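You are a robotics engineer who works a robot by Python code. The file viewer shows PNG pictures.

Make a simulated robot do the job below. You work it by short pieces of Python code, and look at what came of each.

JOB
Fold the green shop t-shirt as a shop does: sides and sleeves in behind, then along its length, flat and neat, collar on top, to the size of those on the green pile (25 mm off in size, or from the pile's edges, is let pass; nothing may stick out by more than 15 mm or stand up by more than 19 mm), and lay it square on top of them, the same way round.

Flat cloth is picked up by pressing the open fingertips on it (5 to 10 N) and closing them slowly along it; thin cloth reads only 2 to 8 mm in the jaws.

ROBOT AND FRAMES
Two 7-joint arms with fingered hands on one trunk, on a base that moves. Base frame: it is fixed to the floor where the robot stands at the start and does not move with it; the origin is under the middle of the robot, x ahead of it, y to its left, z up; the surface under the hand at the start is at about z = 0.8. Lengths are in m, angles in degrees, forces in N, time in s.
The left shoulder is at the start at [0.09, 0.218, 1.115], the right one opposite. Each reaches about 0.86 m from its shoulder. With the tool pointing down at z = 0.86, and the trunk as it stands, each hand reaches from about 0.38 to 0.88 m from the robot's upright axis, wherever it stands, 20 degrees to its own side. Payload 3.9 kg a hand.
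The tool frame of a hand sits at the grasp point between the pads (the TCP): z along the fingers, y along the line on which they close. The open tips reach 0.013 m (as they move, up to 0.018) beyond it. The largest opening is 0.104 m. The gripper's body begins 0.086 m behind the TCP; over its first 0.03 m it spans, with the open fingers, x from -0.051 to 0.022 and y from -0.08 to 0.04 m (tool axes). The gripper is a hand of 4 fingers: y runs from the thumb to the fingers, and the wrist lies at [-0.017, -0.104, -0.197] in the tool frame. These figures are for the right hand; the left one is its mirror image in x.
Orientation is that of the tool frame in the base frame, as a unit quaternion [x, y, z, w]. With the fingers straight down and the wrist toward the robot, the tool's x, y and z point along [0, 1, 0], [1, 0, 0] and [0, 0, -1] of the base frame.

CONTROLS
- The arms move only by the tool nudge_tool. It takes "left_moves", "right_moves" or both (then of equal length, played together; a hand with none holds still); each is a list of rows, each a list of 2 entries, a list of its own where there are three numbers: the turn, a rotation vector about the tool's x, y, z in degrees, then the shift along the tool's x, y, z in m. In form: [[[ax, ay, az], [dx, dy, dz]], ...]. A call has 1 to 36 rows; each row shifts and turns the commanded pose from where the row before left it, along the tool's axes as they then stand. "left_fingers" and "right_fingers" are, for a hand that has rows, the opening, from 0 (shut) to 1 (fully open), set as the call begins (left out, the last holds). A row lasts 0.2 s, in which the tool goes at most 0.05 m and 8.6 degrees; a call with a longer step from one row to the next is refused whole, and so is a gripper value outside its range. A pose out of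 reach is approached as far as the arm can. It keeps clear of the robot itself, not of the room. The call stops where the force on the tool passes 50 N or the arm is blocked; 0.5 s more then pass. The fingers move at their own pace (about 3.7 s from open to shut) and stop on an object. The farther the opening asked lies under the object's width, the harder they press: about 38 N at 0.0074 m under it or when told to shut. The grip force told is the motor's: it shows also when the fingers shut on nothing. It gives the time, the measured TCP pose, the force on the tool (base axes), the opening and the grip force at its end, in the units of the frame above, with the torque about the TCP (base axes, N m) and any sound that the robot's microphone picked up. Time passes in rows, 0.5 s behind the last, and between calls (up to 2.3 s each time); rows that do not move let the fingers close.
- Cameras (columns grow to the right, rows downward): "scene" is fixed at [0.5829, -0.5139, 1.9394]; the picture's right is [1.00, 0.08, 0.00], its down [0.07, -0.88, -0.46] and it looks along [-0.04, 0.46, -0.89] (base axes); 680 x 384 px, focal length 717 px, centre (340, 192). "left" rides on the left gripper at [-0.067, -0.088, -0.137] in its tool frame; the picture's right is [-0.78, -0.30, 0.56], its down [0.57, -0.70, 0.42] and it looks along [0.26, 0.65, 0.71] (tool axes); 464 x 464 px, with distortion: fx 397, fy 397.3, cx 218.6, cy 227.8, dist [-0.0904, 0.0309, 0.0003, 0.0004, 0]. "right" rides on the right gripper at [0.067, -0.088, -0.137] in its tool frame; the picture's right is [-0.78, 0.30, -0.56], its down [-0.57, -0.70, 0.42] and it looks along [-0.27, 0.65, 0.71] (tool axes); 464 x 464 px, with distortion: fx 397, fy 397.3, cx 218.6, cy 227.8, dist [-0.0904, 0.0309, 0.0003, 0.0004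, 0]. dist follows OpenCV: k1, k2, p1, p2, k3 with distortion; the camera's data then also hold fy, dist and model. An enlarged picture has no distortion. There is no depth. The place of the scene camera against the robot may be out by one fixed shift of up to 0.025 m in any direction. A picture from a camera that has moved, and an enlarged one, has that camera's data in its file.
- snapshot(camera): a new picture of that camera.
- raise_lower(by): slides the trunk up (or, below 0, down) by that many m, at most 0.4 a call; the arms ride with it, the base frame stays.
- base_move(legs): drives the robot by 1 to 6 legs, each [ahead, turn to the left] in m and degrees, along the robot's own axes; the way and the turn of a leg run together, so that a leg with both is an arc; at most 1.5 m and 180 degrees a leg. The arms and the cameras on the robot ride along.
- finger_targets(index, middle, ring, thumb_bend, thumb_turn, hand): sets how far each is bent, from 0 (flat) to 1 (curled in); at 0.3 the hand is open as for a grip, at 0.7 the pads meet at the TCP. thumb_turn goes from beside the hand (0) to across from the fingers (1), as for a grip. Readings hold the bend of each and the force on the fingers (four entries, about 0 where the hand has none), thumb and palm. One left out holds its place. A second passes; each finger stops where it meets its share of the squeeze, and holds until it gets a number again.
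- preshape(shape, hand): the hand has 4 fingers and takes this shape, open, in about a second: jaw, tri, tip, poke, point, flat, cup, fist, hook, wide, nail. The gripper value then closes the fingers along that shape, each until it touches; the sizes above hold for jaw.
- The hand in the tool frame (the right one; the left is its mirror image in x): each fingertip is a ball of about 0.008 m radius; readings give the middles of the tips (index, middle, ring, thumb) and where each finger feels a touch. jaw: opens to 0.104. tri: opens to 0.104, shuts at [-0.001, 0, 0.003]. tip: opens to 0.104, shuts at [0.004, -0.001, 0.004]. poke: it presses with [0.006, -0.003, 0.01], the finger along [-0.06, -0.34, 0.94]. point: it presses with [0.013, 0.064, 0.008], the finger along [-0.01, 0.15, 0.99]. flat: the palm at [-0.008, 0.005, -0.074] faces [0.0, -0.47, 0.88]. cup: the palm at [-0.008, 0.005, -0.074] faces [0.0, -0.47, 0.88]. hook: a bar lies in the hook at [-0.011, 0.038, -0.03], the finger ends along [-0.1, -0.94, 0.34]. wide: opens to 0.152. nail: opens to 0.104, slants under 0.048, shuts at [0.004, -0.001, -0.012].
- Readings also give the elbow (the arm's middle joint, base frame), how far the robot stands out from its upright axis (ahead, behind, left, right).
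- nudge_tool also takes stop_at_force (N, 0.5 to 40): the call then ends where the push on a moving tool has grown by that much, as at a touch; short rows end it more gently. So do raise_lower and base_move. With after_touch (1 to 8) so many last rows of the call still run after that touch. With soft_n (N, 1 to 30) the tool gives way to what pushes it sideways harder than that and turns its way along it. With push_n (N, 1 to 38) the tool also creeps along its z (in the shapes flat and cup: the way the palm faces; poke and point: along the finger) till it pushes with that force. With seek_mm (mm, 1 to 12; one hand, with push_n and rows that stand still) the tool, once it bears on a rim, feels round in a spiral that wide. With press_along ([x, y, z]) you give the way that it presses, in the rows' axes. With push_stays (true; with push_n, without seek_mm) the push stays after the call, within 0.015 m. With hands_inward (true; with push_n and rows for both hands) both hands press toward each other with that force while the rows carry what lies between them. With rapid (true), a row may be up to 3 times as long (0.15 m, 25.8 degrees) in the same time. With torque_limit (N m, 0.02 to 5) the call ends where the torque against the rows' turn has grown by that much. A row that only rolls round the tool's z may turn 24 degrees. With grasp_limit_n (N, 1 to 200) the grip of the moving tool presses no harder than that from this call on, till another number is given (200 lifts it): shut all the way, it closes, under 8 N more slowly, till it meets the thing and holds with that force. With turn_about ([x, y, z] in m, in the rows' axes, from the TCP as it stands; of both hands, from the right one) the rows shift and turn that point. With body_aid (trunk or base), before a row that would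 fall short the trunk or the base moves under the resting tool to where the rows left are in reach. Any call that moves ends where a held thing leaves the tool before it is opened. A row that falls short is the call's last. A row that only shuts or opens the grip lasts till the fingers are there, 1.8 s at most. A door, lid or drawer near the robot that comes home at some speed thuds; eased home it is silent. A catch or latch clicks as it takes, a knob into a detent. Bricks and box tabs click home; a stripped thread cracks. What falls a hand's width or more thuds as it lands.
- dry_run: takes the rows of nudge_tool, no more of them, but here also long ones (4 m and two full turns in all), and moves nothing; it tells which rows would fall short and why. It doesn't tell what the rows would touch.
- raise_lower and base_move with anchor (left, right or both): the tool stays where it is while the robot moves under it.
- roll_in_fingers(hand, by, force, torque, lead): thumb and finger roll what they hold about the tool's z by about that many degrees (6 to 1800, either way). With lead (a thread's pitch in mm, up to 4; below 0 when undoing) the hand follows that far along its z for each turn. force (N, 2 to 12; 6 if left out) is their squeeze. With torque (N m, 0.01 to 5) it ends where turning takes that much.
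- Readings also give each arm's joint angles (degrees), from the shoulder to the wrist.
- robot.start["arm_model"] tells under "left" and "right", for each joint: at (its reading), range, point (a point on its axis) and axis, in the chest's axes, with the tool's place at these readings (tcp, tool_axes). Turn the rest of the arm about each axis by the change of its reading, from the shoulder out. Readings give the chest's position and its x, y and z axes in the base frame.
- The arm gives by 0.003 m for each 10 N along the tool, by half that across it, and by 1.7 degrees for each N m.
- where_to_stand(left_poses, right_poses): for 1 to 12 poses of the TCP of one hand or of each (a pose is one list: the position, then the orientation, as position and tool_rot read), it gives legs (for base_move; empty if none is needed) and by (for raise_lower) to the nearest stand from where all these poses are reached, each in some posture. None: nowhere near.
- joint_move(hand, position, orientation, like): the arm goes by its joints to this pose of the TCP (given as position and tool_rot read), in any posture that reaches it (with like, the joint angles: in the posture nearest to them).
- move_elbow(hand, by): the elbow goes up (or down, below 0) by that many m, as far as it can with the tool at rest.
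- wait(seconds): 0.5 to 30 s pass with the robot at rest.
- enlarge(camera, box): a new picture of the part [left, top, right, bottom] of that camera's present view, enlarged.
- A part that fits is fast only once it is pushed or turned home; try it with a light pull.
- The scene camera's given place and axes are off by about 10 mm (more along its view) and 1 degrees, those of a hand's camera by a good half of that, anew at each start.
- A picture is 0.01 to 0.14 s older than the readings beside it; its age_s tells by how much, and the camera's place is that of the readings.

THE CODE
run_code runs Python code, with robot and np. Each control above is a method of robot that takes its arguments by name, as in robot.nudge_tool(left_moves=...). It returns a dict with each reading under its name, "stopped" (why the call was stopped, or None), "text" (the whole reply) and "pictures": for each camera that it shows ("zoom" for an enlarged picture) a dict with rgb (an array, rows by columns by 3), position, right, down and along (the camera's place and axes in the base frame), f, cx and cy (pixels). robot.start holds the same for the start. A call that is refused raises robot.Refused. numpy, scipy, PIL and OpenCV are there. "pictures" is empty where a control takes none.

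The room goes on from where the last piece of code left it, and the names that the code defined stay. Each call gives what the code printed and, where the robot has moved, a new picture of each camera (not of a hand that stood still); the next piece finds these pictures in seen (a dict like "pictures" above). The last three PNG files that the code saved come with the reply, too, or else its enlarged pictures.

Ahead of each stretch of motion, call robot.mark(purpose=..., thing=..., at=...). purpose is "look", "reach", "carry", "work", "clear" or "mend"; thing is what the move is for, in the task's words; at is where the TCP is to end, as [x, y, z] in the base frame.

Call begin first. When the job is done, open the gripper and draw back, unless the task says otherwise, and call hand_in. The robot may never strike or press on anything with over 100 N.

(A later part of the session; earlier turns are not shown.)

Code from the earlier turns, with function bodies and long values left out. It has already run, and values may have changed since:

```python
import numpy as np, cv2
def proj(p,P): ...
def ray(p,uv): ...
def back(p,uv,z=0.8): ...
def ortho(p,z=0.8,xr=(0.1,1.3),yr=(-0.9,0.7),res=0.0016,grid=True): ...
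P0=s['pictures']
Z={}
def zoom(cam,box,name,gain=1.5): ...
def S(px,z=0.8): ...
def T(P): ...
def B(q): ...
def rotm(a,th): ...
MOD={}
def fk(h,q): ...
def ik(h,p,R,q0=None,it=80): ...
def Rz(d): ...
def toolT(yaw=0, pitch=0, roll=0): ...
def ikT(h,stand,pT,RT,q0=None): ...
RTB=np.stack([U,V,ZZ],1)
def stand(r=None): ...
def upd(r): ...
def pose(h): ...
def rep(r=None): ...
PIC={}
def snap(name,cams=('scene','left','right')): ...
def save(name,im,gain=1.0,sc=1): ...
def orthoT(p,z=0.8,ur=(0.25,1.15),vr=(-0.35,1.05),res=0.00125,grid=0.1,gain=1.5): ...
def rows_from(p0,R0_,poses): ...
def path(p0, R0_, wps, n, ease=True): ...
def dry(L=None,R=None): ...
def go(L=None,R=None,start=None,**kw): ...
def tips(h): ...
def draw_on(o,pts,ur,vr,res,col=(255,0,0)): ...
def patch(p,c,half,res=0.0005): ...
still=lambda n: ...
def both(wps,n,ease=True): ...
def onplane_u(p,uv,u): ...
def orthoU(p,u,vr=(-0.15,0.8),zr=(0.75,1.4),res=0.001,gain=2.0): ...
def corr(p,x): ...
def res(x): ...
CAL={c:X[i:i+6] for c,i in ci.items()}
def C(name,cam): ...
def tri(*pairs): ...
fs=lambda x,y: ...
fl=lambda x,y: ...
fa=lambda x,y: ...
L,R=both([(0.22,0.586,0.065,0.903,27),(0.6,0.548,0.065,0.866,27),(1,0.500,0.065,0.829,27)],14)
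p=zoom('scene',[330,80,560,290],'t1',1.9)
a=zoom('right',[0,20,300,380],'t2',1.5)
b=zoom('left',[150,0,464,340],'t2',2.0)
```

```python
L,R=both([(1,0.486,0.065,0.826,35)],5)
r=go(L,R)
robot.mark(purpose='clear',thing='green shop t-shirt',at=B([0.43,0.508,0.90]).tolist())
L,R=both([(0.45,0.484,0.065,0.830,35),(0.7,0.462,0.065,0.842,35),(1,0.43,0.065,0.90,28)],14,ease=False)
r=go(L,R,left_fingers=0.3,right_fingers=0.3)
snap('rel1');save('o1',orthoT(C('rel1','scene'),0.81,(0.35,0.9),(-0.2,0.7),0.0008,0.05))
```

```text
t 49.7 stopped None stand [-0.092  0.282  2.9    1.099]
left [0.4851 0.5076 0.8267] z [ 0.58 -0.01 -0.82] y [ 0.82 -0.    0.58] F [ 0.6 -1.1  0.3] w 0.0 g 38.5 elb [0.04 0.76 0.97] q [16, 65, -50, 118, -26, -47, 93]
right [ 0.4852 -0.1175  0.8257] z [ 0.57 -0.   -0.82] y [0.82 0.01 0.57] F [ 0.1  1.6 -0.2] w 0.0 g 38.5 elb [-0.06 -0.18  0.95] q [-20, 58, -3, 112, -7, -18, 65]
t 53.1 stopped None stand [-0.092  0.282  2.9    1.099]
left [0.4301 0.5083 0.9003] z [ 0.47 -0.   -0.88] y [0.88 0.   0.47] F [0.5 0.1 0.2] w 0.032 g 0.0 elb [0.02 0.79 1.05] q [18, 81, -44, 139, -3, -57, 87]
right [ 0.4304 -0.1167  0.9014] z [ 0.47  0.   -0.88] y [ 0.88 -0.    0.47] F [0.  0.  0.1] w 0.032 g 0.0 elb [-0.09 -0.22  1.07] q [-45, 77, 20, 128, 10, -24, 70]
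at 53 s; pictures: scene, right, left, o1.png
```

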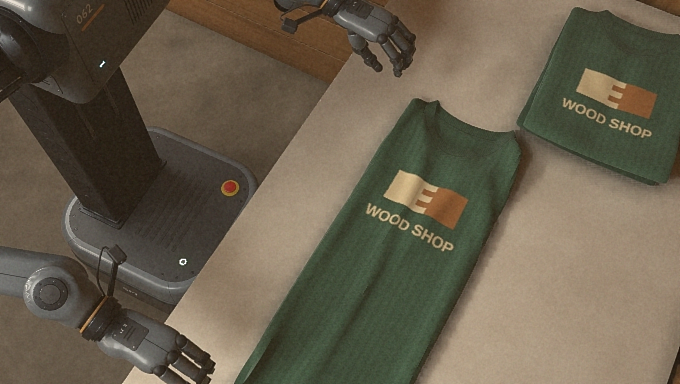

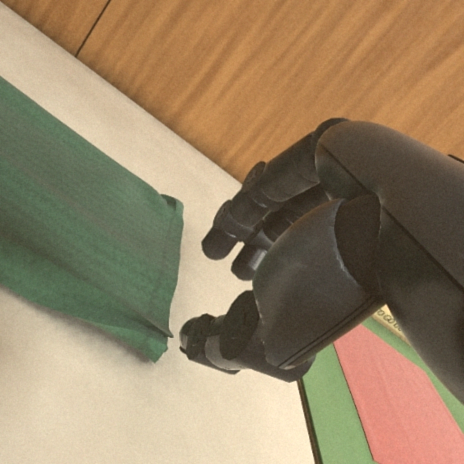

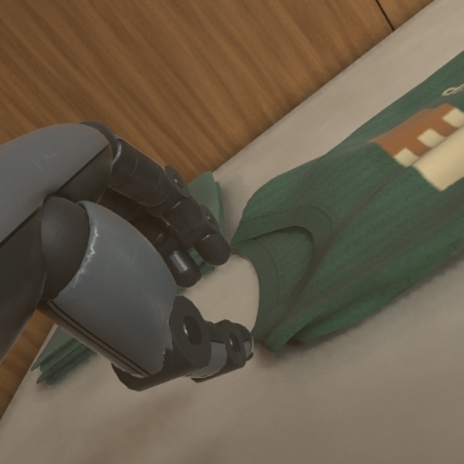

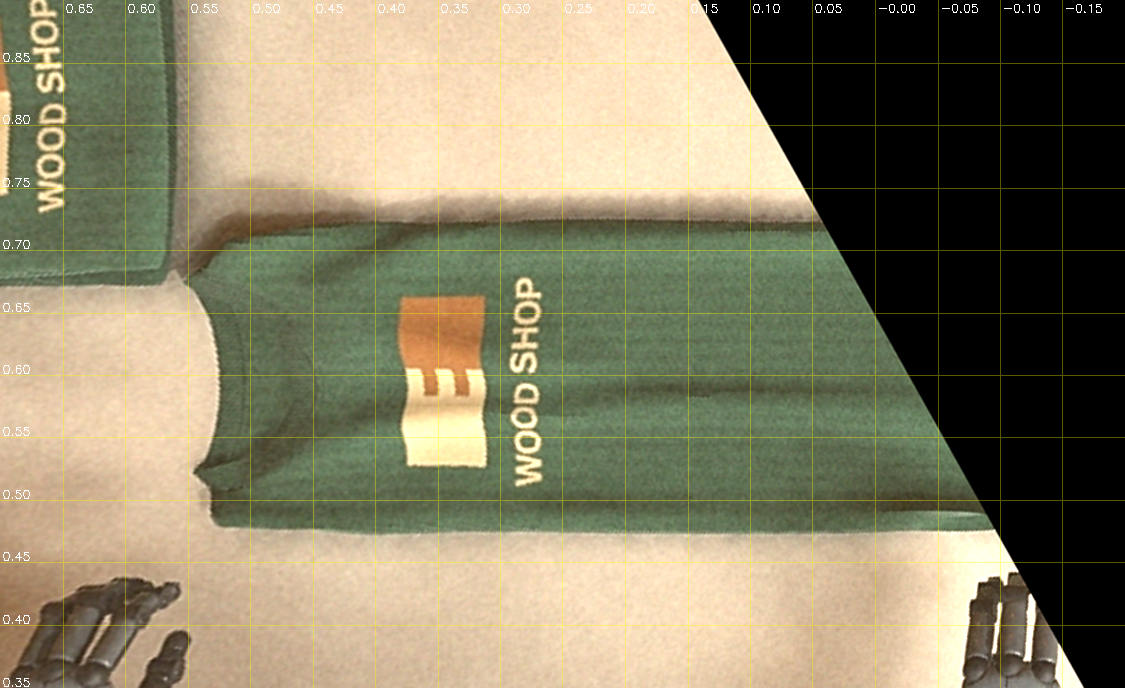

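```python
p=zoom('scene',[330,80,560,290],'zs1',1.9);save('t1',p['rgb'][:,120:560],1.9,2.4)
a=zoom('right',[60,170,240,380],'zr1',1.5);b=zoom('left',[200,90,464,370],'zl1',2.0)
save('t2',np.hstack([np.clip(b['rgb']*2.0,0,255),np.clip(a['rgb']*1.5,0,255)]),1,2)
save('t3',orthoT(C('rel1','right'),0.81,(0.35,0.9),(-0.25,0.3),0.0008,0.05,1.3))
```

```text
zs1 (384, 680, 3) 1310.3 148.0 204.8
zr1 (464, 464, 3) 857.4 384.5 126.8
zl1 (464, 464, 3) 632.2 46.9 228.4
at 53 s; pictures: zl1.png, t2.png, t3.png
```

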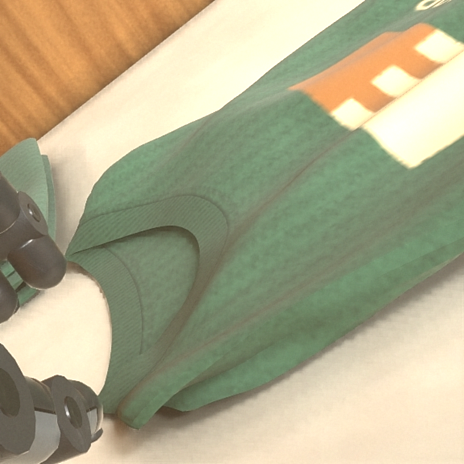

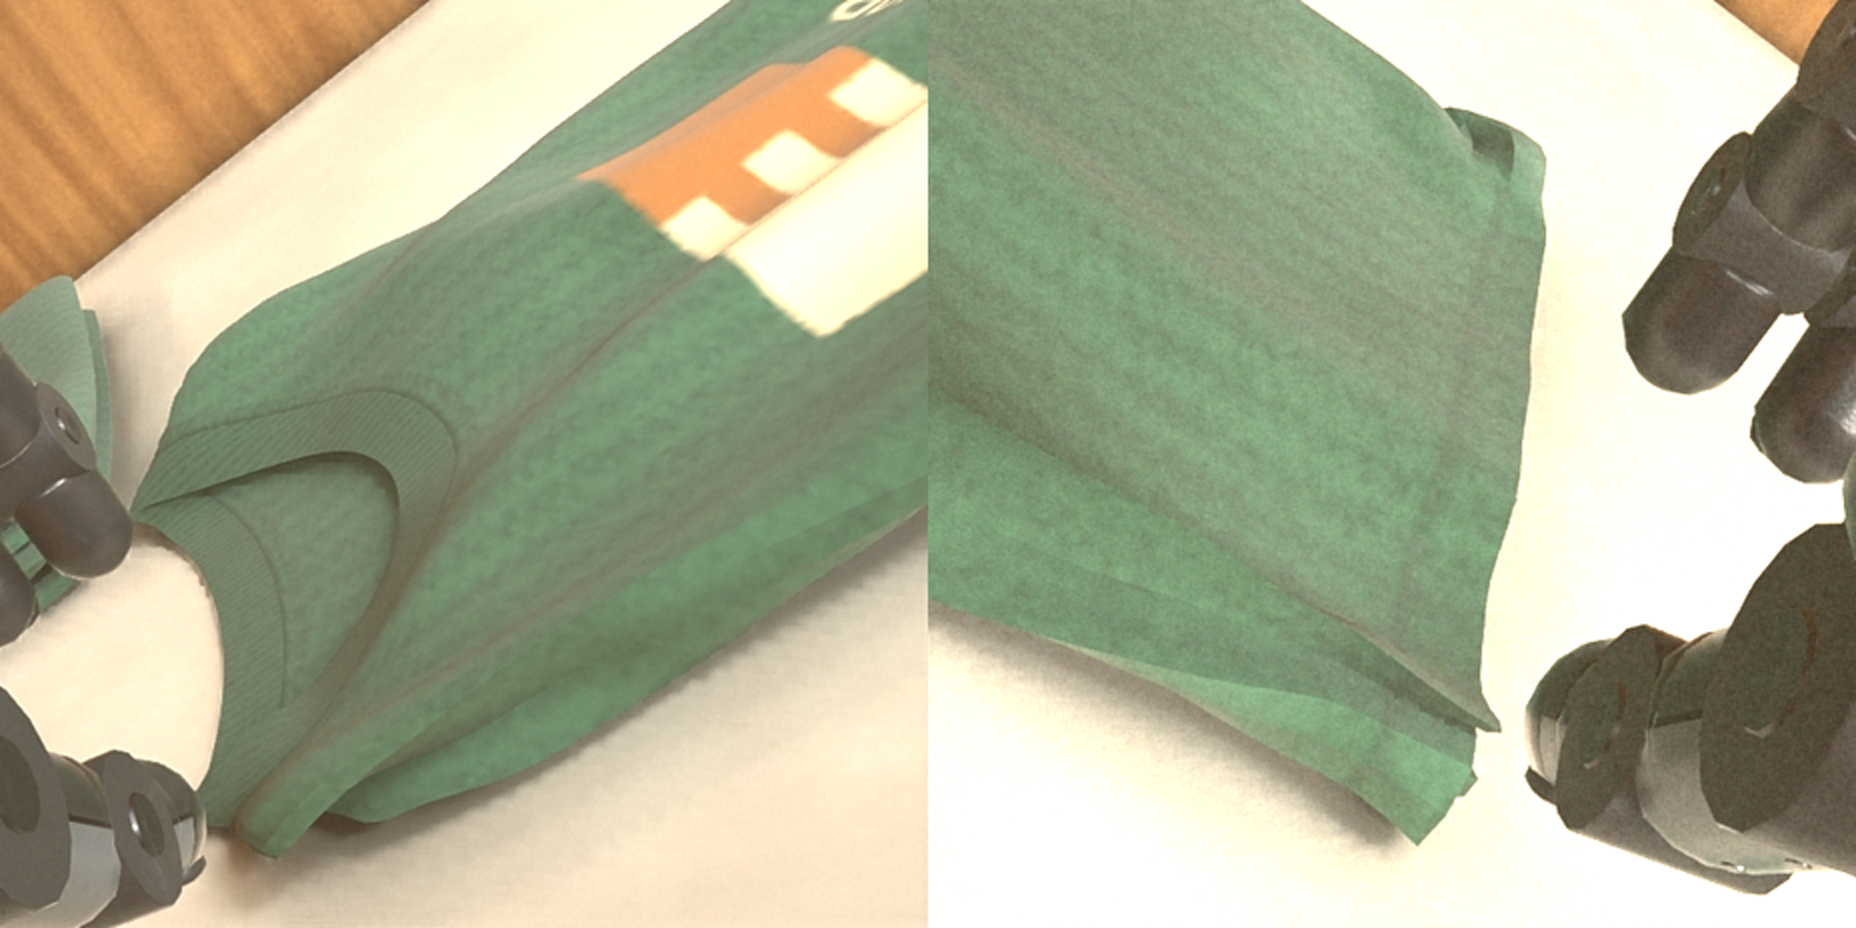

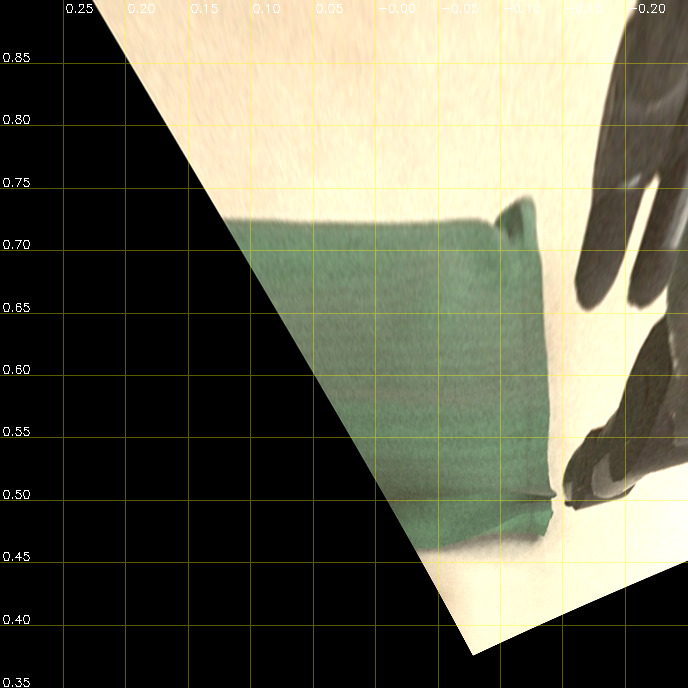

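```python
p=zoom('scene',[360,90,530,240],'zs2',1.9);save('t1',p['rgb'][:,110:570],1.7,2.4)
b=zoom('left',[340,90,464,210],'zl2',1.5);save('t2',b['rgb'],1.5,2)
```

```text
zs2 (384, 680, 3) 1834.4 71.2 261.1
zl2 (464, 464, 3) 1384.0 -426.7 513.2
at 53 s; pictures: t1.png, zl2.png, t2.png
```

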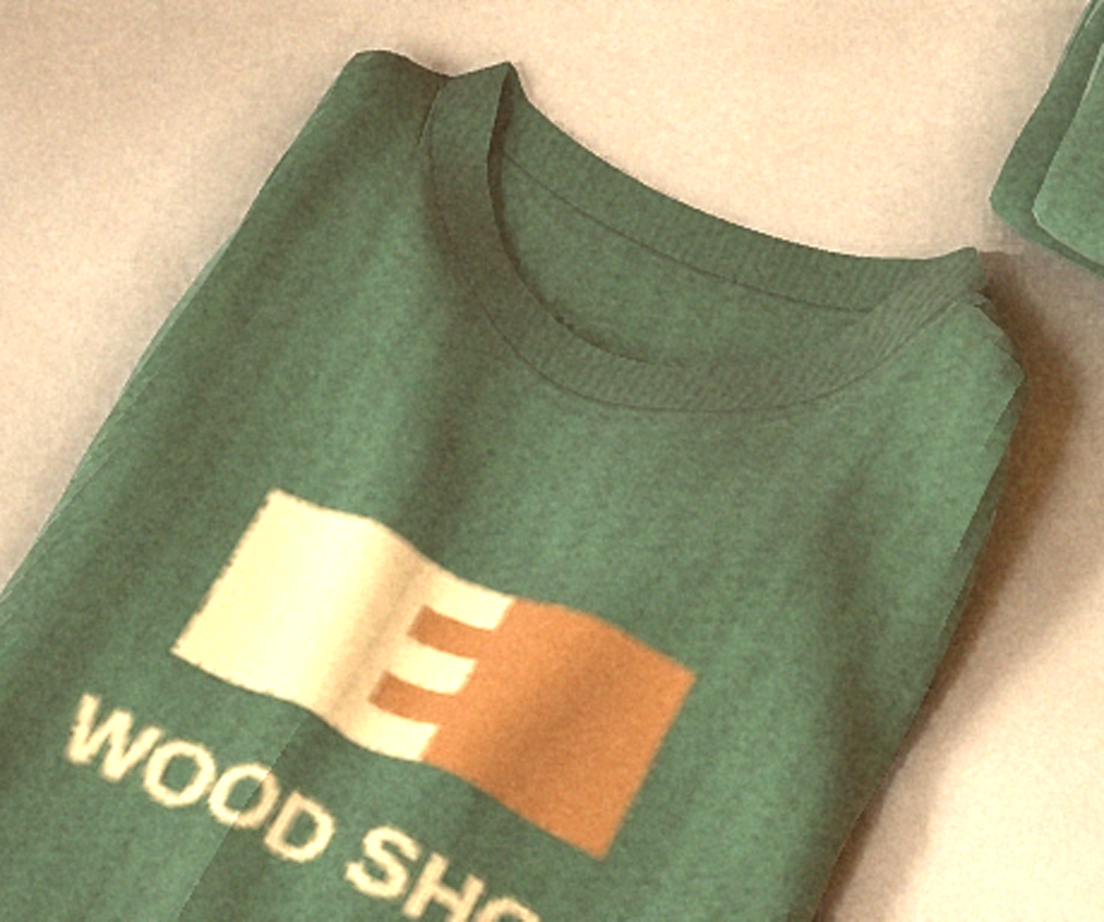

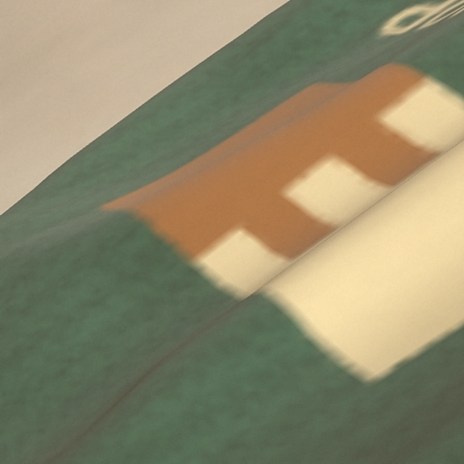

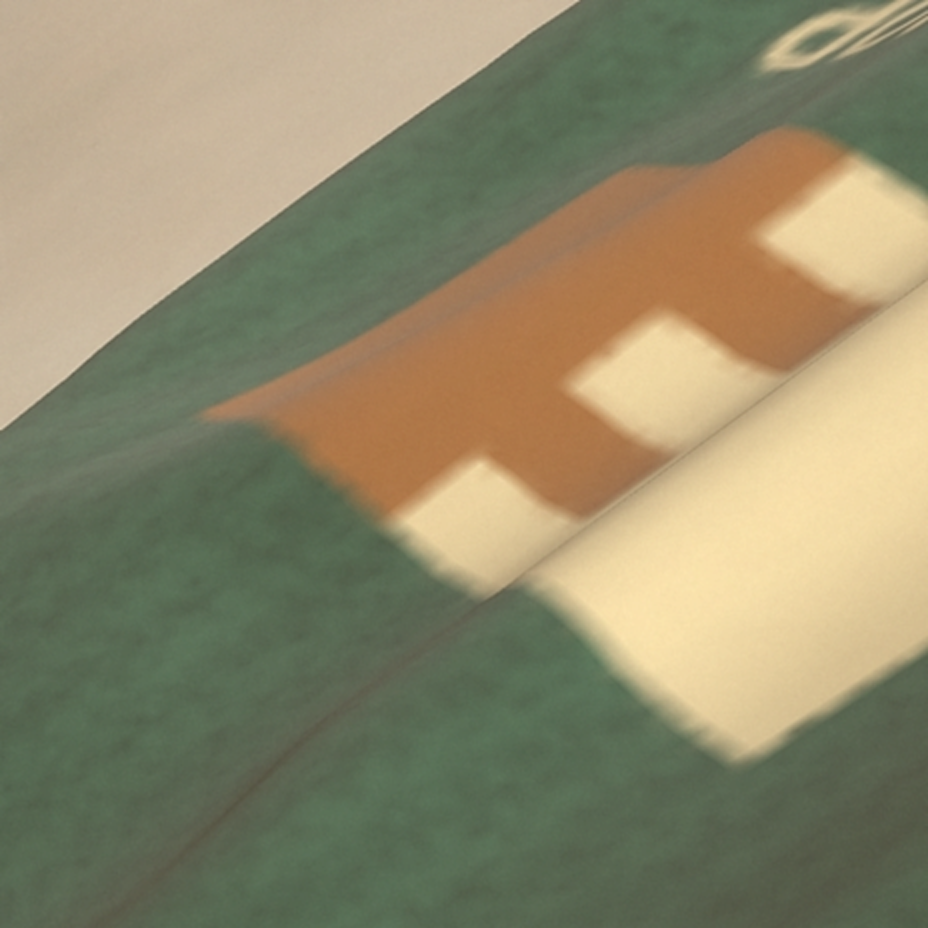

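```python
zs2=corr(Z['zs2'],CAL['scene']);zl2=corr(Z['zl2'],CAL['left']);zl1=corr(Z['zl1'],CAL['left'])
fs=lambda x,y:(zs2,((x+.5)/2.4-.5+110,(y+.5)/2.4-.5));fl=lambda x,y:(zl2,((x+.5)/2-.5,(y+.5)/2-.5));f1=lambda x,y:(zl1,((x+.5)/2-.5,(y+.5)/2-.5))
print('logo1',tri(fs(273,489),fl(738,769)))
print('logo2',tri(fs(696,676),fl(198,415)))
print('logo3',tri(fs(600,859),fl(632,168)))
print('step top',tri(fs(516,598),fl(388,522)))
print('step2',tri(fs(499,630),fl(483,456)))
print('step3',tri(fs(477,660),fl(563,387)))
print('step4',tri(fs(461,692),fl(665,310)))
print('step5',tri(fs(438,724),fl(754,236)))
print('step6',tri(fs(420,760),fl(853,153)))
print('crest',tri(fs(372,518),fl(545,585)))
print('collarF',tri(fs(974,247),f1(133,511)))
print('shoulderN',tri(fs(358,54),f1(272,857)))
print('hem',T(back(C('hov','right'),[(318,67),(243,298),(185,462)],0.803)).round(4))
```

```text
logo1 (array([0.5299, 0.3752, 0.8119]), np.float64(0.0022))
logo2 (array([0.6647, 0.3752, 0.8199]), np.float64(0.002))
logo3 (array([0.6648, 0.3131, 0.812 ]), np.float64(0.0019))
step top (array([0.6084, 0.3739, 0.817 ]), np.float64(0.0016))
step2 (array([0.6086, 0.3616, 0.8171]), np.float64(0.0011))
step3 (array([0.6078, 0.3498, 0.8184]), np.float64(0.0019))
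step4 (array([0.6081, 0.337 , 0.8193]), np.float64(0.0011))
step5 (array([0.6074, 0.3248, 0.8204]), np.float64(0.0019))
step6 (array([0.6081, 0.3116, 0.8214]), np.float64(0.0019))
crest (array([0.5614, 0.374 , 0.8232]), np.float64(0.0017))
collarF (array([0.6763, 0.5531, 0.812 ]), np.float64(0.0009))
shoulderN (array([0.4816, 0.525 , 0.8127]), np.float64(0.001))
hem [[ 0.9212 -0.2109  0.803 ]
 [ 0.5845 -0.213   0.803 ]
 [ 0.487  -0.2121  0.803 ]]
at 53 s; pictures: none, as the robot has not moved
```

```python
def chestcam(p,st):
    # camera expressed in the chest frame (x ahead, y left), as if base frame
    ur,vr,phi,cz=st;Rc=RTB@Rz(phi);c=B([ur,vr,0.]);q=dict(p)
    q['position']=Rc.T@(p['position']-c)
    for k in('right','down','along'):q[k]=Rc.T@p[k]
    return q
c0=chestcam(C('start','scene'),(0,-0.001,24.6,1.099));cA=chestcam(C('rel1','scene'),(-0.092,0.282,2.9,1.099));c1=chestcam(C('turn1','scene'),(-0.009,-0.025,105.2,1.099))
def triB(*pairs):
    x,e=tri(*pairs);return B(x).round(3),e
print('LED',triB((c0,(66,201)),(cA,(102,63))))
print('estop',triB((c0,(190,267)),(cA,(230,187)),(c1,(91,250))))
save('t1',np.hstack([P0['scene']['rgb'][:,:260],PIC['turn1']['scene']['rgb'][:,:260],PIC['rel1']['scene']['rgb'][:,:280]]),2.4,2.3)
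```

```text
LED (array([ 0.144, -0.084,  1.01 ]), np.float64(0.0015))
estop (array([0.144, 0.121, 0.24 ]), np.float64(0.0026))
at 53 s; pictures: t1.png
```

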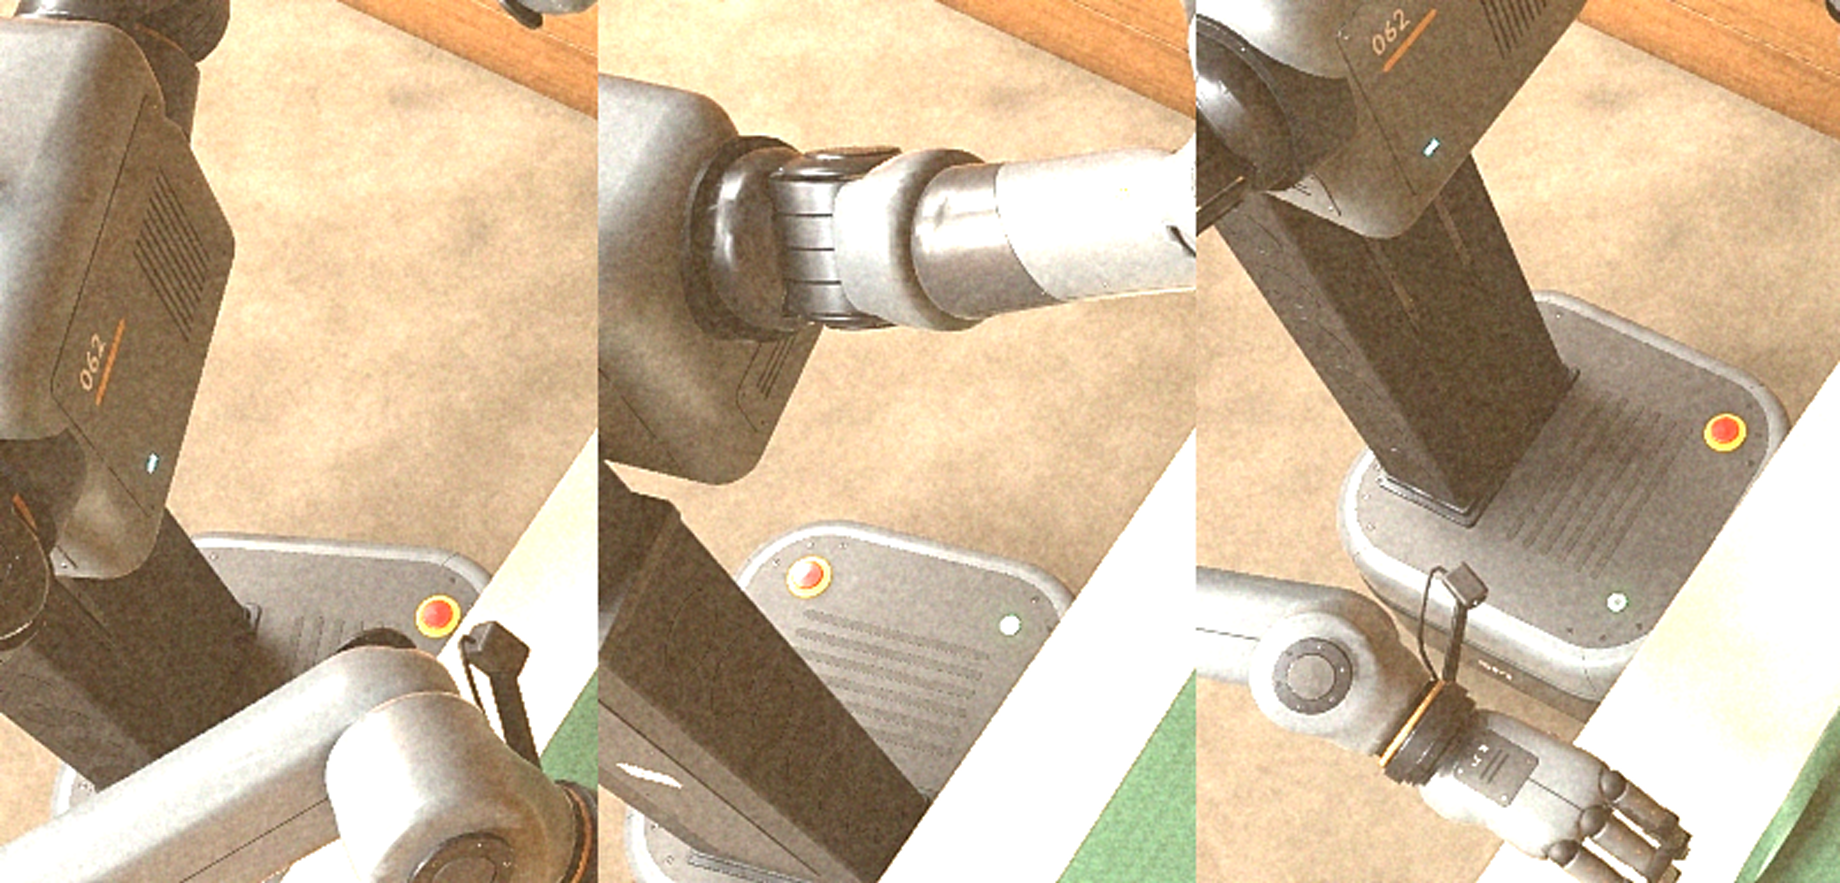

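```python
rng=np.random.default_rng(0)
def sols(h,st,p,R,n=10):
    out=[]
    for i in range(n):
        q0=np.array([50,70,-50,90,30,-50,30])+rng.normal(0,1,7)*np.array([35,30,35,20,60,30,70])
        q0=np.clip(q0,MOD[h]['rng'][:,0]+5,MOD[h]['rng'][:,1]-5)
        q,e,pts=ikT(h,st,p,R,q0)
        if e<1e-3:
            mg=np.minimum(q-MOD[h]['rng'][:,0],MOD[h]['rng'][:,1]-q).min();out.append((mg,q,pts))
    out.sort(key=lambda a:-a[0]);return out
def show(tag,st,items):
    print(tag,st)
    for h,p,o in items:
        ss=sols(h,st,p,toolT(*o))
        print('  ',h,p,o,len(ss),(round(ss[0][0]),ss[0][1].round().astype(int).tolist(),ss[0][2][3].round(2).tolist(),'wr',ss[0][2][5].round(2).tolist()) if ss else None)
show('pinch',(0.09,0.30,8,1.1),[('left',(0.52,0.197,0.82),(-90,0)),('right',(0.68,0.197,0.82),(90,0)),('left',(0.52,0.42,1.19),(-90,-10)),('right',(0.68,0.42,1.19),(90,20))])
for st in[(0.28,0.39,38,1.15),(0.28,0.45,28,1.15),(0.28,0.52,18,1.15),(0.28,0.45,28,1.25)]:
    show('pile',st,[('left',(0.73,0.92,1.18),(-90,-35)),('right',(0.89,0.92,1.18),(90,35)),('left',(0.74,0.576,0.865),(-90,-30)),('right',(0.90,0.583,0.865),(90,30))])
```

```text
pinch (0.09, 0.3, 8, 1.1)
   left (0.52, 0.197, 0.82) (-90, 0) 9 (37, [100, 30, -110, 92, -40, 26, 127], [0.43, 0.59, 1.17], 'wr', [0.54, 0.3, 1.02])
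   right (0.68, 0.197, 0.82) (90, 0) 9 (45, [57, 69, -60, 99, 111, -58, -50], [0.41, -0.11, 1.08], 'wr', [0.7, 0.09, 1.02])
   left (0.52, 0.42, 1.19) (-90, -10) 10 (25, [109, 66, -73, 86, -44, 90, 135], [0.32, 0.72, 1.26], 'wr', [0.54, 0.49, 1.4])
   right (0.68, 0.42, 1.19) (90, 20) 7 (42, [87, 44, -38, 80, 112, -73, -22], [0.49, 0.03, 1.16], 'wr', [0.7, 0.25, 1.34])
pile (0.28, 0.39, 38, 1.15)
   left (0.73, 0.92, 1.18) (-90, -35) 5 (10, [116, 27, -94, 32, 122, -105, -98], [0.44, 0.76, 1.3], 'wr', [0.75, 0.89, 1.4])
   right (0.89, 0.92, 1.18) (90, 35) 10 (47, [87, 27, -42, 49, 93, -44, -24], [0.73, 0.43, 1.18], 'wr', [0.91, 0.72, 1.28])
   left (0.74, 0.576, 0.865) (-90, -30) 8 (38, [98, 15, -92, 84, 104, -66, -43], [0.47, 0.75, 1.2], 'wr', [0.76, 0.57, 1.09])
   right (0.9, 0.583, 0.865) (90, 30) 10 (60, [20, 64, -36, 84, -41, 36, 95], [0.7, 0.13, 1.03], 'wr', [0.92, 0.39, 0.98])
pile (0.28, 0.45, 28, 1.15)
   left (0.73, 0.92, 1.18) (-90, -35) 7 (19, [123, 53, -101, 70, 128, -96, -80], [0.4, 0.87, 1.35], 'wr', [0.75, 0.89, 1.4])
   right (0.89, 0.92, 1.18) (90, 35) 10 (47, [94, 26, -57, 49, 114, -40, -29], [0.72, 0.43, 1.21], 'wr', [0.91, 0.72, 1.28])
   left (0.74, 0.576, 0.865) (-90, -30) 8 (43, [106, 20, -101, 93, 111, -56, -33], [0.52, 0.78, 1.24], 'wr', [0.76, 0.57, 1.09])
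   right (0.9, 0.583, 0.865) (90, 30) 9 (57, [46, 71, -73, 87, -6, 32, 72], [0.7, 0.15, 1.1], 'wr', [0.92, 0.39, 0.98])
pile (0.28, 0.52, 18, 1.15)
   left (0.73, 0.92, 1.18) (-90, -35) 9 (15, [115, 70, -85, 92, 121, -100, -61], [0.41, 0.98, 1.32], 'wr', [0.75, 0.89, 1.4])
   right (0.89, 0.92, 1.18) (90, 35) 9 (41, [90, 18, -44, 53, 103, -47, -30], [0.7, 0.45, 1.19], 'wr', [0.91, 0.72, 1.28])
   left (0.74, 0.576, 0.865) (-90, -30) 9 (45, [100, 25, -97, 99, 102, -60, -19], [0.57, 0.84, 1.22], 'wr', [0.76, 0.57, 1.09])
   right (0.9, 0.583, 0.865) (90, 30) 10 (68, [42, 59, -59, 76, -29, 45, 84], [0.65, 0.18, 1.05], 'wr', [0.92, 0.39, 0.98])
pile (0.28, 0.45, 28, 1.25)
   left (0.73, 0.92, 1.18) (-90, -35) 8 (27, [108, 58, -92, 84, 117, -88, -73], [0.39, 0.91, 1.4], 'wr', [0.75, 0.89, 1.4])
   right (0.89, 0.92, 1.18) (90, 35) 9 (49, [86, 26, -61, 55, 115, -31, -34], [0.73, 0.42, 1.27], 'wr', [0.91, 0.72, 1.28])
   left (0.74, 0.576, 0.865) (-90, -30) 8 (38, [77, 15, -88, 86, 81, -68, -32], [0.51, 0.8, 1.19], 'wr', [0.76, 0.57, 1.09])
   right (0.9, 0.583, 0.865) (90, 30) 8 (59, [20, 42, -21, 85, 104, -49, -68], [0.64, 0.19, 1.05], 'wr', [0.92, 0.39, 0.98])
at 53 s; pictures: none, as the robot has not moved
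```

```python
def emu(st,p,R):
    s0=stand();Rr=Rz(s0[2]-st[2])
    return Rr@(np.array(p)-np.array([st[0],st[1],st[3]]))+np.array([s0[0],s0[1],s0[3]]),Rr@R
def seqtest(A2,Bs,yl=-90,yr=90):
    Ls=[(A2,(0.56,0.33,0.92),(-45,10)),(A2,(0.52,0.197,0.88),(yl,0)),(A2,(0.52,0.197,0.82),(yl,0)),(A2,(0.52,0.30,1.0),(yl,-5)),(A2,(0.52,0.40,1.2),(yl,-5)),
        (Bs,(0.66,0.75,1.21),(yl+15,-15)),(Bs,(0.73,0.92,1.19),(yl,-30)),(Bs,(0.735,0.75,1.03),(yl,-30)),(Bs,(0.74,0.576,0.865),(yl,-30)),(Bs,(0.74,0.53,0.93),(yl,-30))]
    Rs=[(A2,(0.65,0.02,0.92),(45,10)),(A2,(0.68,0.197,0.88),(yr,0)),(A2,(0.68,0.197,0.82),(yr,0)),(A2,(0.68,0.30,1.0),(yr,10)),(A2,(0.68,0.40,1.2),(yr,20)),
        (Bs,(0.815,0.79,1.21),(yr+15,25)),(Bs,(0.89,0.925,1.19),(yr,30)),(Bs,(0.895,0.755,1.03),(yr,30)),(Bs,(0.90,0.583,0.865),(yr,30)),(Bs,(0.90,0.53,0.93),(yr,30))]
    return dry([emu(a,p,toolT(*o)) for a,p,o in Ls],[emu(a,p,toolT(*o)) for a,p,o in Rs])
seqtest((0.09,0.30,8,1.1),(0.28,0.43,30,1.1));print('---')
seqtest((0.09,0.30,8,1.1),(0.28,0.43,30,1.22));print('---')
seqtest((0.09,0.30,8,1.2),(0.28,0.43,30,1.2));
```

```text
right hand would fall short: row 7 (row 7: the arm is stretched; short by 0.02 m and 2.0 degrees; another posture of the arm reaches the last pose; with body_aid the robot looks for a place from which the rows are in reach)
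left fingertips at the last pose, as now bent (base frame): [[0.378, -0.009, 0.913], [0.39, -0.025, 0.913], [0.402, -0.042, 0.917], [0.415, 0.009, 0.937]]
right fingertips at the last pose, as now bent (base frame): [[0.509, -0.109, 0.935], [0.522, -0.124, 0.935], [0.534, -0.141, 0.938], [0.481, -0.142, 0.912]]
---
every row is in reach
left fingertips at the last pose, as now bent (base frame): [[0.378, -0.009, 0.793], [0.39, -0.025, 0.793], [0.402, -0.042, 0.797], [0.415, 0.009, 0.818]]
right fingertips at the last pose, as now bent (base frame): [[0.508, -0.109, 0.815], [0.521, -0.124, 0.815], [0.533, -0.142, 0.818], [0.481, -0.143, 0.792]]
---
every row is in reach
left fingertips at the last pose, as now bent (base frame): [[0.378, -0.009, 0.813], [0.39, -0.025, 0.813], [0.402, -0.042, 0.817], [0.415, 0.009, 0.837]]
right fingertips at the last pose, as now bent (base frame): [[0.508, -0.109, 0.835], [0.521, -0.124, 0.835], [0.533, -0.142, 0.838], [0.481, -0.142, 0.812]]
at 53 s; pictures: scene
```

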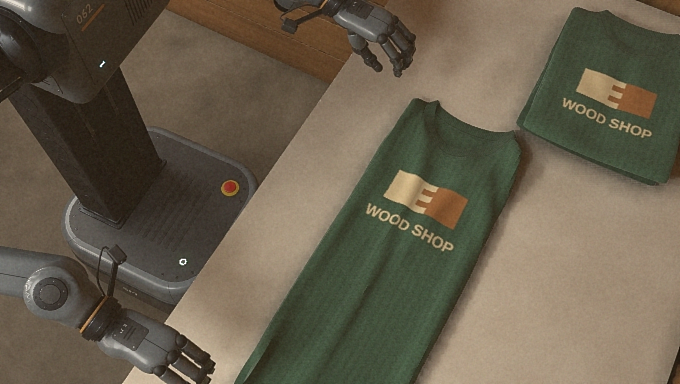

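```python
robot.mark(purpose='reach',thing='green shop t-shirt',at=B([0.515,0.197,0.82]).tolist())
r=upd(robot.base_move(legs=[[0.185,5]]));rep()
VM=0.197
L=path(*pose('left'),[(0.5,(0.54,0.36,0.925),toolT(-42,12)),(1,(0.515,VM,0.865),toolT(-90,0))],20)
R=path(*pose('right'),[(0.5,(0.67,0.06,0.92),toolT(48,12)),(1,(0.683,VM,0.865),toolT(90,0))],20)
d=dry(L,R)
```

```text
t 54.9 stopped None stand [0.091 0.299 7.3   1.099]
left [0.5941 0.5686 0.8989] z [ 0.47  0.04 -0.88] y [0.88 0.08 0.47] F [0.3 0.1 0.3] w 0.032 g 0.2 elb [0.16 0.82 1.04] q [18, 81, -44, 139, -4, -57, 87]
right [ 0.6473 -0.0547  0.8999] z [ 0.47  0.04 -0.88] y [0.88 0.07 0.47] F [ 0.  -0.1 -0.3] w 0.032 g 0.2 elb [ 0.14 -0.2   1.07] q [-45, 77, 20, 128, 10, -24, 70]
every row is in reach
left fingertips at the last pose, as now bent (base frame): [[0.531, -0.051, 0.862], [0.549, -0.06, 0.862], [0.569, -0.068, 0.866], [0.559, -0.012, 0.863]]
right fingertips at the last pose, as now bent (base frame): [[0.704, -0.078, 0.861], [0.723, -0.086, 0.861], [0.742, -0.094, 0.864], [0.692, -0.126, 0.862]]
at 55 s; pictures: scene, right, left
```

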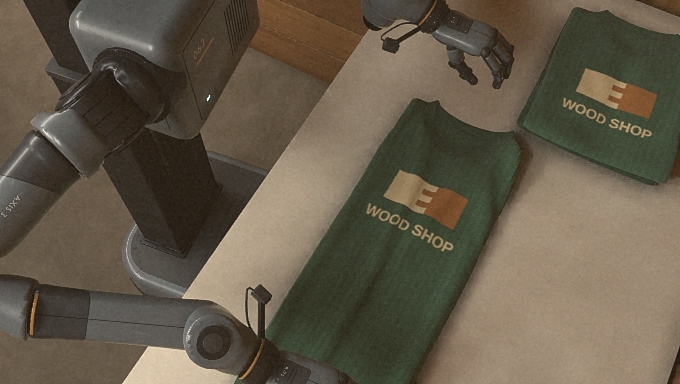

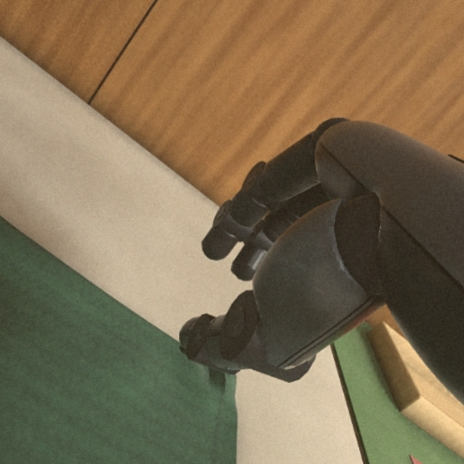

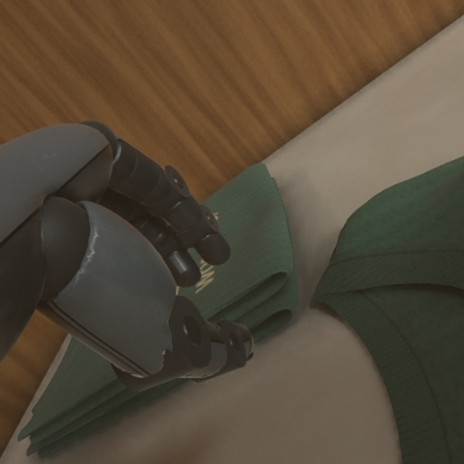

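```python
snap('A2')
r=go(L,R,left_fingers=0.62,right_fingers=0.62)
snap('hov2')
outs=[]
for h in('left','right'):
    ur=(0.4,0.8);vr=(-0.2,0.6);o=orthoT(C('hov2',h),0.812,ur,vr,0.0008,0.05,1.6 if h=='left' else 1.3)
    outs.append(draw_on(o,np.vstack([tips('left'),tips('right')]),ur,vr,0.0008)[:500,:1000])
save('o1',np.vstack(outs))
```

```text
t 60.7 stopped None stand [0.091 0.299 7.2   1.098]
left [0.5139 0.1967 0.8658] z [-0. -0. -1.] y [-0. -1.  0.] F [-0.1  0.2 -0.1] w 0.0636 g 0.1 elb [0.36 0.57 0.91] q [45, 12, -48, 111, 61, -85, -15]
right [0.6827 0.1973 0.8654] z [ 0. -0. -1.] y [-0.  1. -0.] F [-0.1 -0.3  0. ] w 0.0624 g 0.0 elb [ 0.41 -0.09  1.01] q [42, 57, -31, 100, 96, -78, -43]
at 61 s; pictures: scene, right, left, o1.png
```

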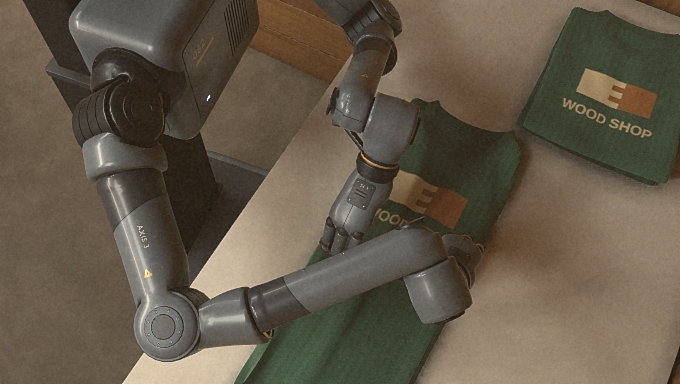

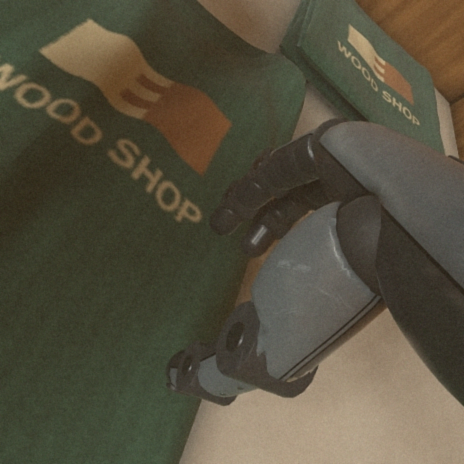

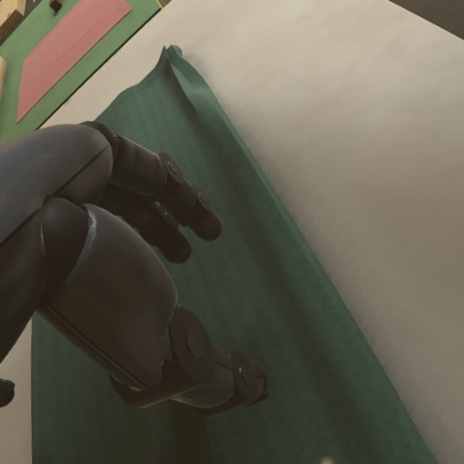

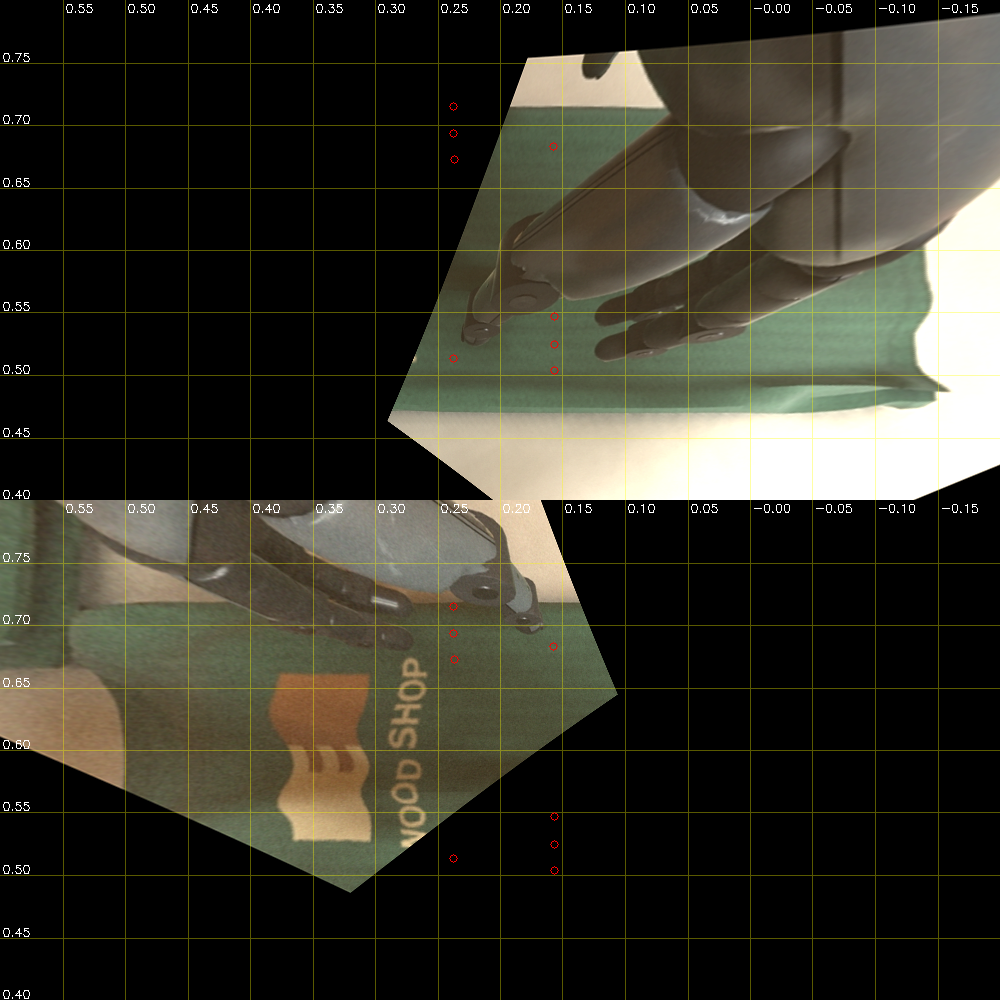

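```python
r=upd(robot.move_elbow(hand='left',by=0.12));rep()
L=path(*pose('left'),[(1,(0.513,VM,0.830),toolT(-90,0))],5)
R=path(*pose('right'),[(1,(0.680,VM,0.830),toolT(90,0))],5)
go(L,R)
r=upd(robot.nudge_tool(left_moves=still(8),right_moves=still(8),push_n=8));rep()
print(T(np.array(r['left_torque'])),T(np.array(r['right_torque'])))
snap('press2');
```

```text
t 62.0 stopped None stand [0.091 0.299 7.2   1.1  ]
left [0.5138 0.1969 0.8661] z [ 0.   -0.01 -1.  ] y [ 0.   -1.    0.01] F [-0.1  0.3  0.3] w 0.0636 g 0.1 elb [0.41 0.63 1.03] q [67, 30, -66, 114, 78, -61, -6]
right [0.682  0.1965 0.8656] z [ 0. -0. -1.] y [ 0.  1. -0.] F [ 0.1 -0.2  0.1] w 0.0624 g 0.0 elb [ 0.4  -0.1   1.01] q [42, 57, -31, 100, 96, -78, -43]
t 63.8 stopped None stand [0.091 0.299 7.2   1.1  ]
left [0.5133 0.1972 0.8296] z [ 0.  0. -1.] y [-0. -1. -0.] F [-0.1  0.2  0. ] w 0.0636 g 0.1 elb [0.4  0.63 1.01] q [64, 29, -69, 112, 75, -59, -8]
right [0.6802 0.1978 0.8298] z [-0.    0.01 -1.  ] y [0.   1.   0.01] F [-0.2 -0.3  0. ] w 0.0624 g 0.1 elb [ 0.4  -0.09  0.99] q [39, 56, -32, 99, 94, -75, -45]
t 65.8 stopped None stand [0.091 0.299 7.3   1.1  ]
left [0.5129 0.1966 0.817 ] z [ 0. -0. -1.] y [-0. -1.  0.] F [1.1 1.6 7.4] w 0.0636 g 0.0 elb [0.4  0.63 1.  ] q [63, 29, -70, 111, 74, -57, -8]
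right [0.6798 0.1989 0.8156] z [ 0.  0. -1.] y [-0.  1.  0.] F [-0.5 -0.4  8.5] w 0.0636 g 0.1 elb [ 0.4  -0.09  0.99] q [38, 55, -33, 98, 93, -74, -46]
[-0.16552272  0.0014933   0.04      ] [-0.08109077 -0.01497623  0.01      ]
at 66 s; pictures: scene, right, left
```

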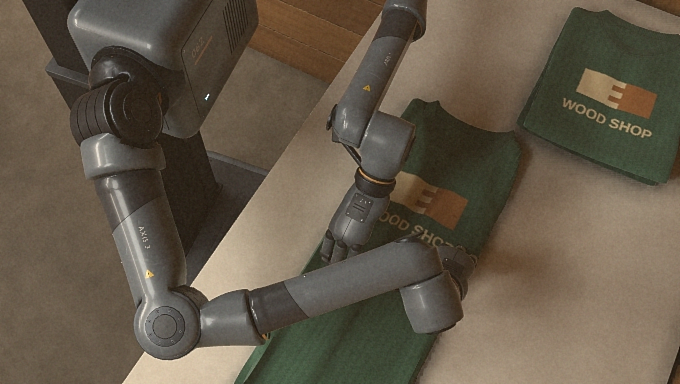

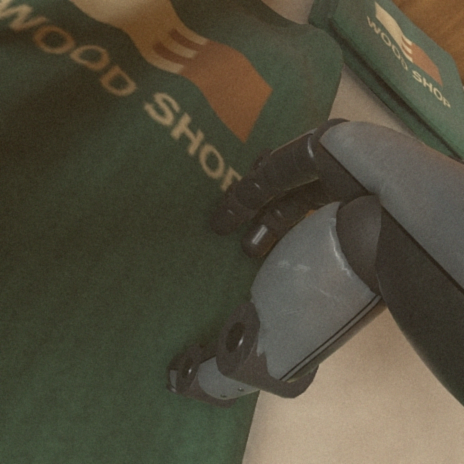

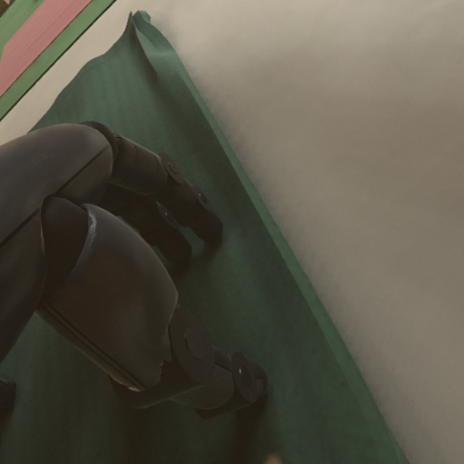

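```python
r=upd(robot.nudge_tool(left_moves=still(13),right_moves=still(13),push_n=8,left_fingers=0,right_fingers=0));rep()
print(r['left_fingertips'],r['right_fingertips'])
snap('pinch2')
save('t1',np.hstack([PIC['pinch2']['left']['rgb']*2.2,PIC['pinch2']['right']['rgb']*2.0]),1,2)
```

```text
t 71.6 stopped None stand [0.091 0.299 7.2   1.1  ]
left [0.5119 0.1957 0.8179] z [ 0.01 -0.   -1.  ] y [-0.01 -1.    0.  ] F [ 0.6 -1.1  8.2] w 0.0 g 37.8 elb [0.4  0.63 1.  ] q [63, 29, -70, 111, 74, -58, -8]
right [0.6794 0.1985 0.8163] z [ 0.  0. -1.] y [0. 1. 0.] F [-0.1 -1.2  7.9] w 0.0 g 37.4 elb [ 0.4  -0.09  0.99] q [38, 55, -33, 99, 93, -74, -46]
[[-0.0073, 0.0038, 0.0041], [0.0107, 0.0043, 0.0053], [0.0285, 0.0012, -0.0004], [0.002, -0.0153, 0.0026]] [[0.0072, 0.0004, 0.0038], [-0.011, 0.0011, 0.004], [-0.0285, 0.0007, 0.0014], [-0.0001, -0.0161, 0.0021]]
at 72 s; pictures: scene, right, left, t1.png
```

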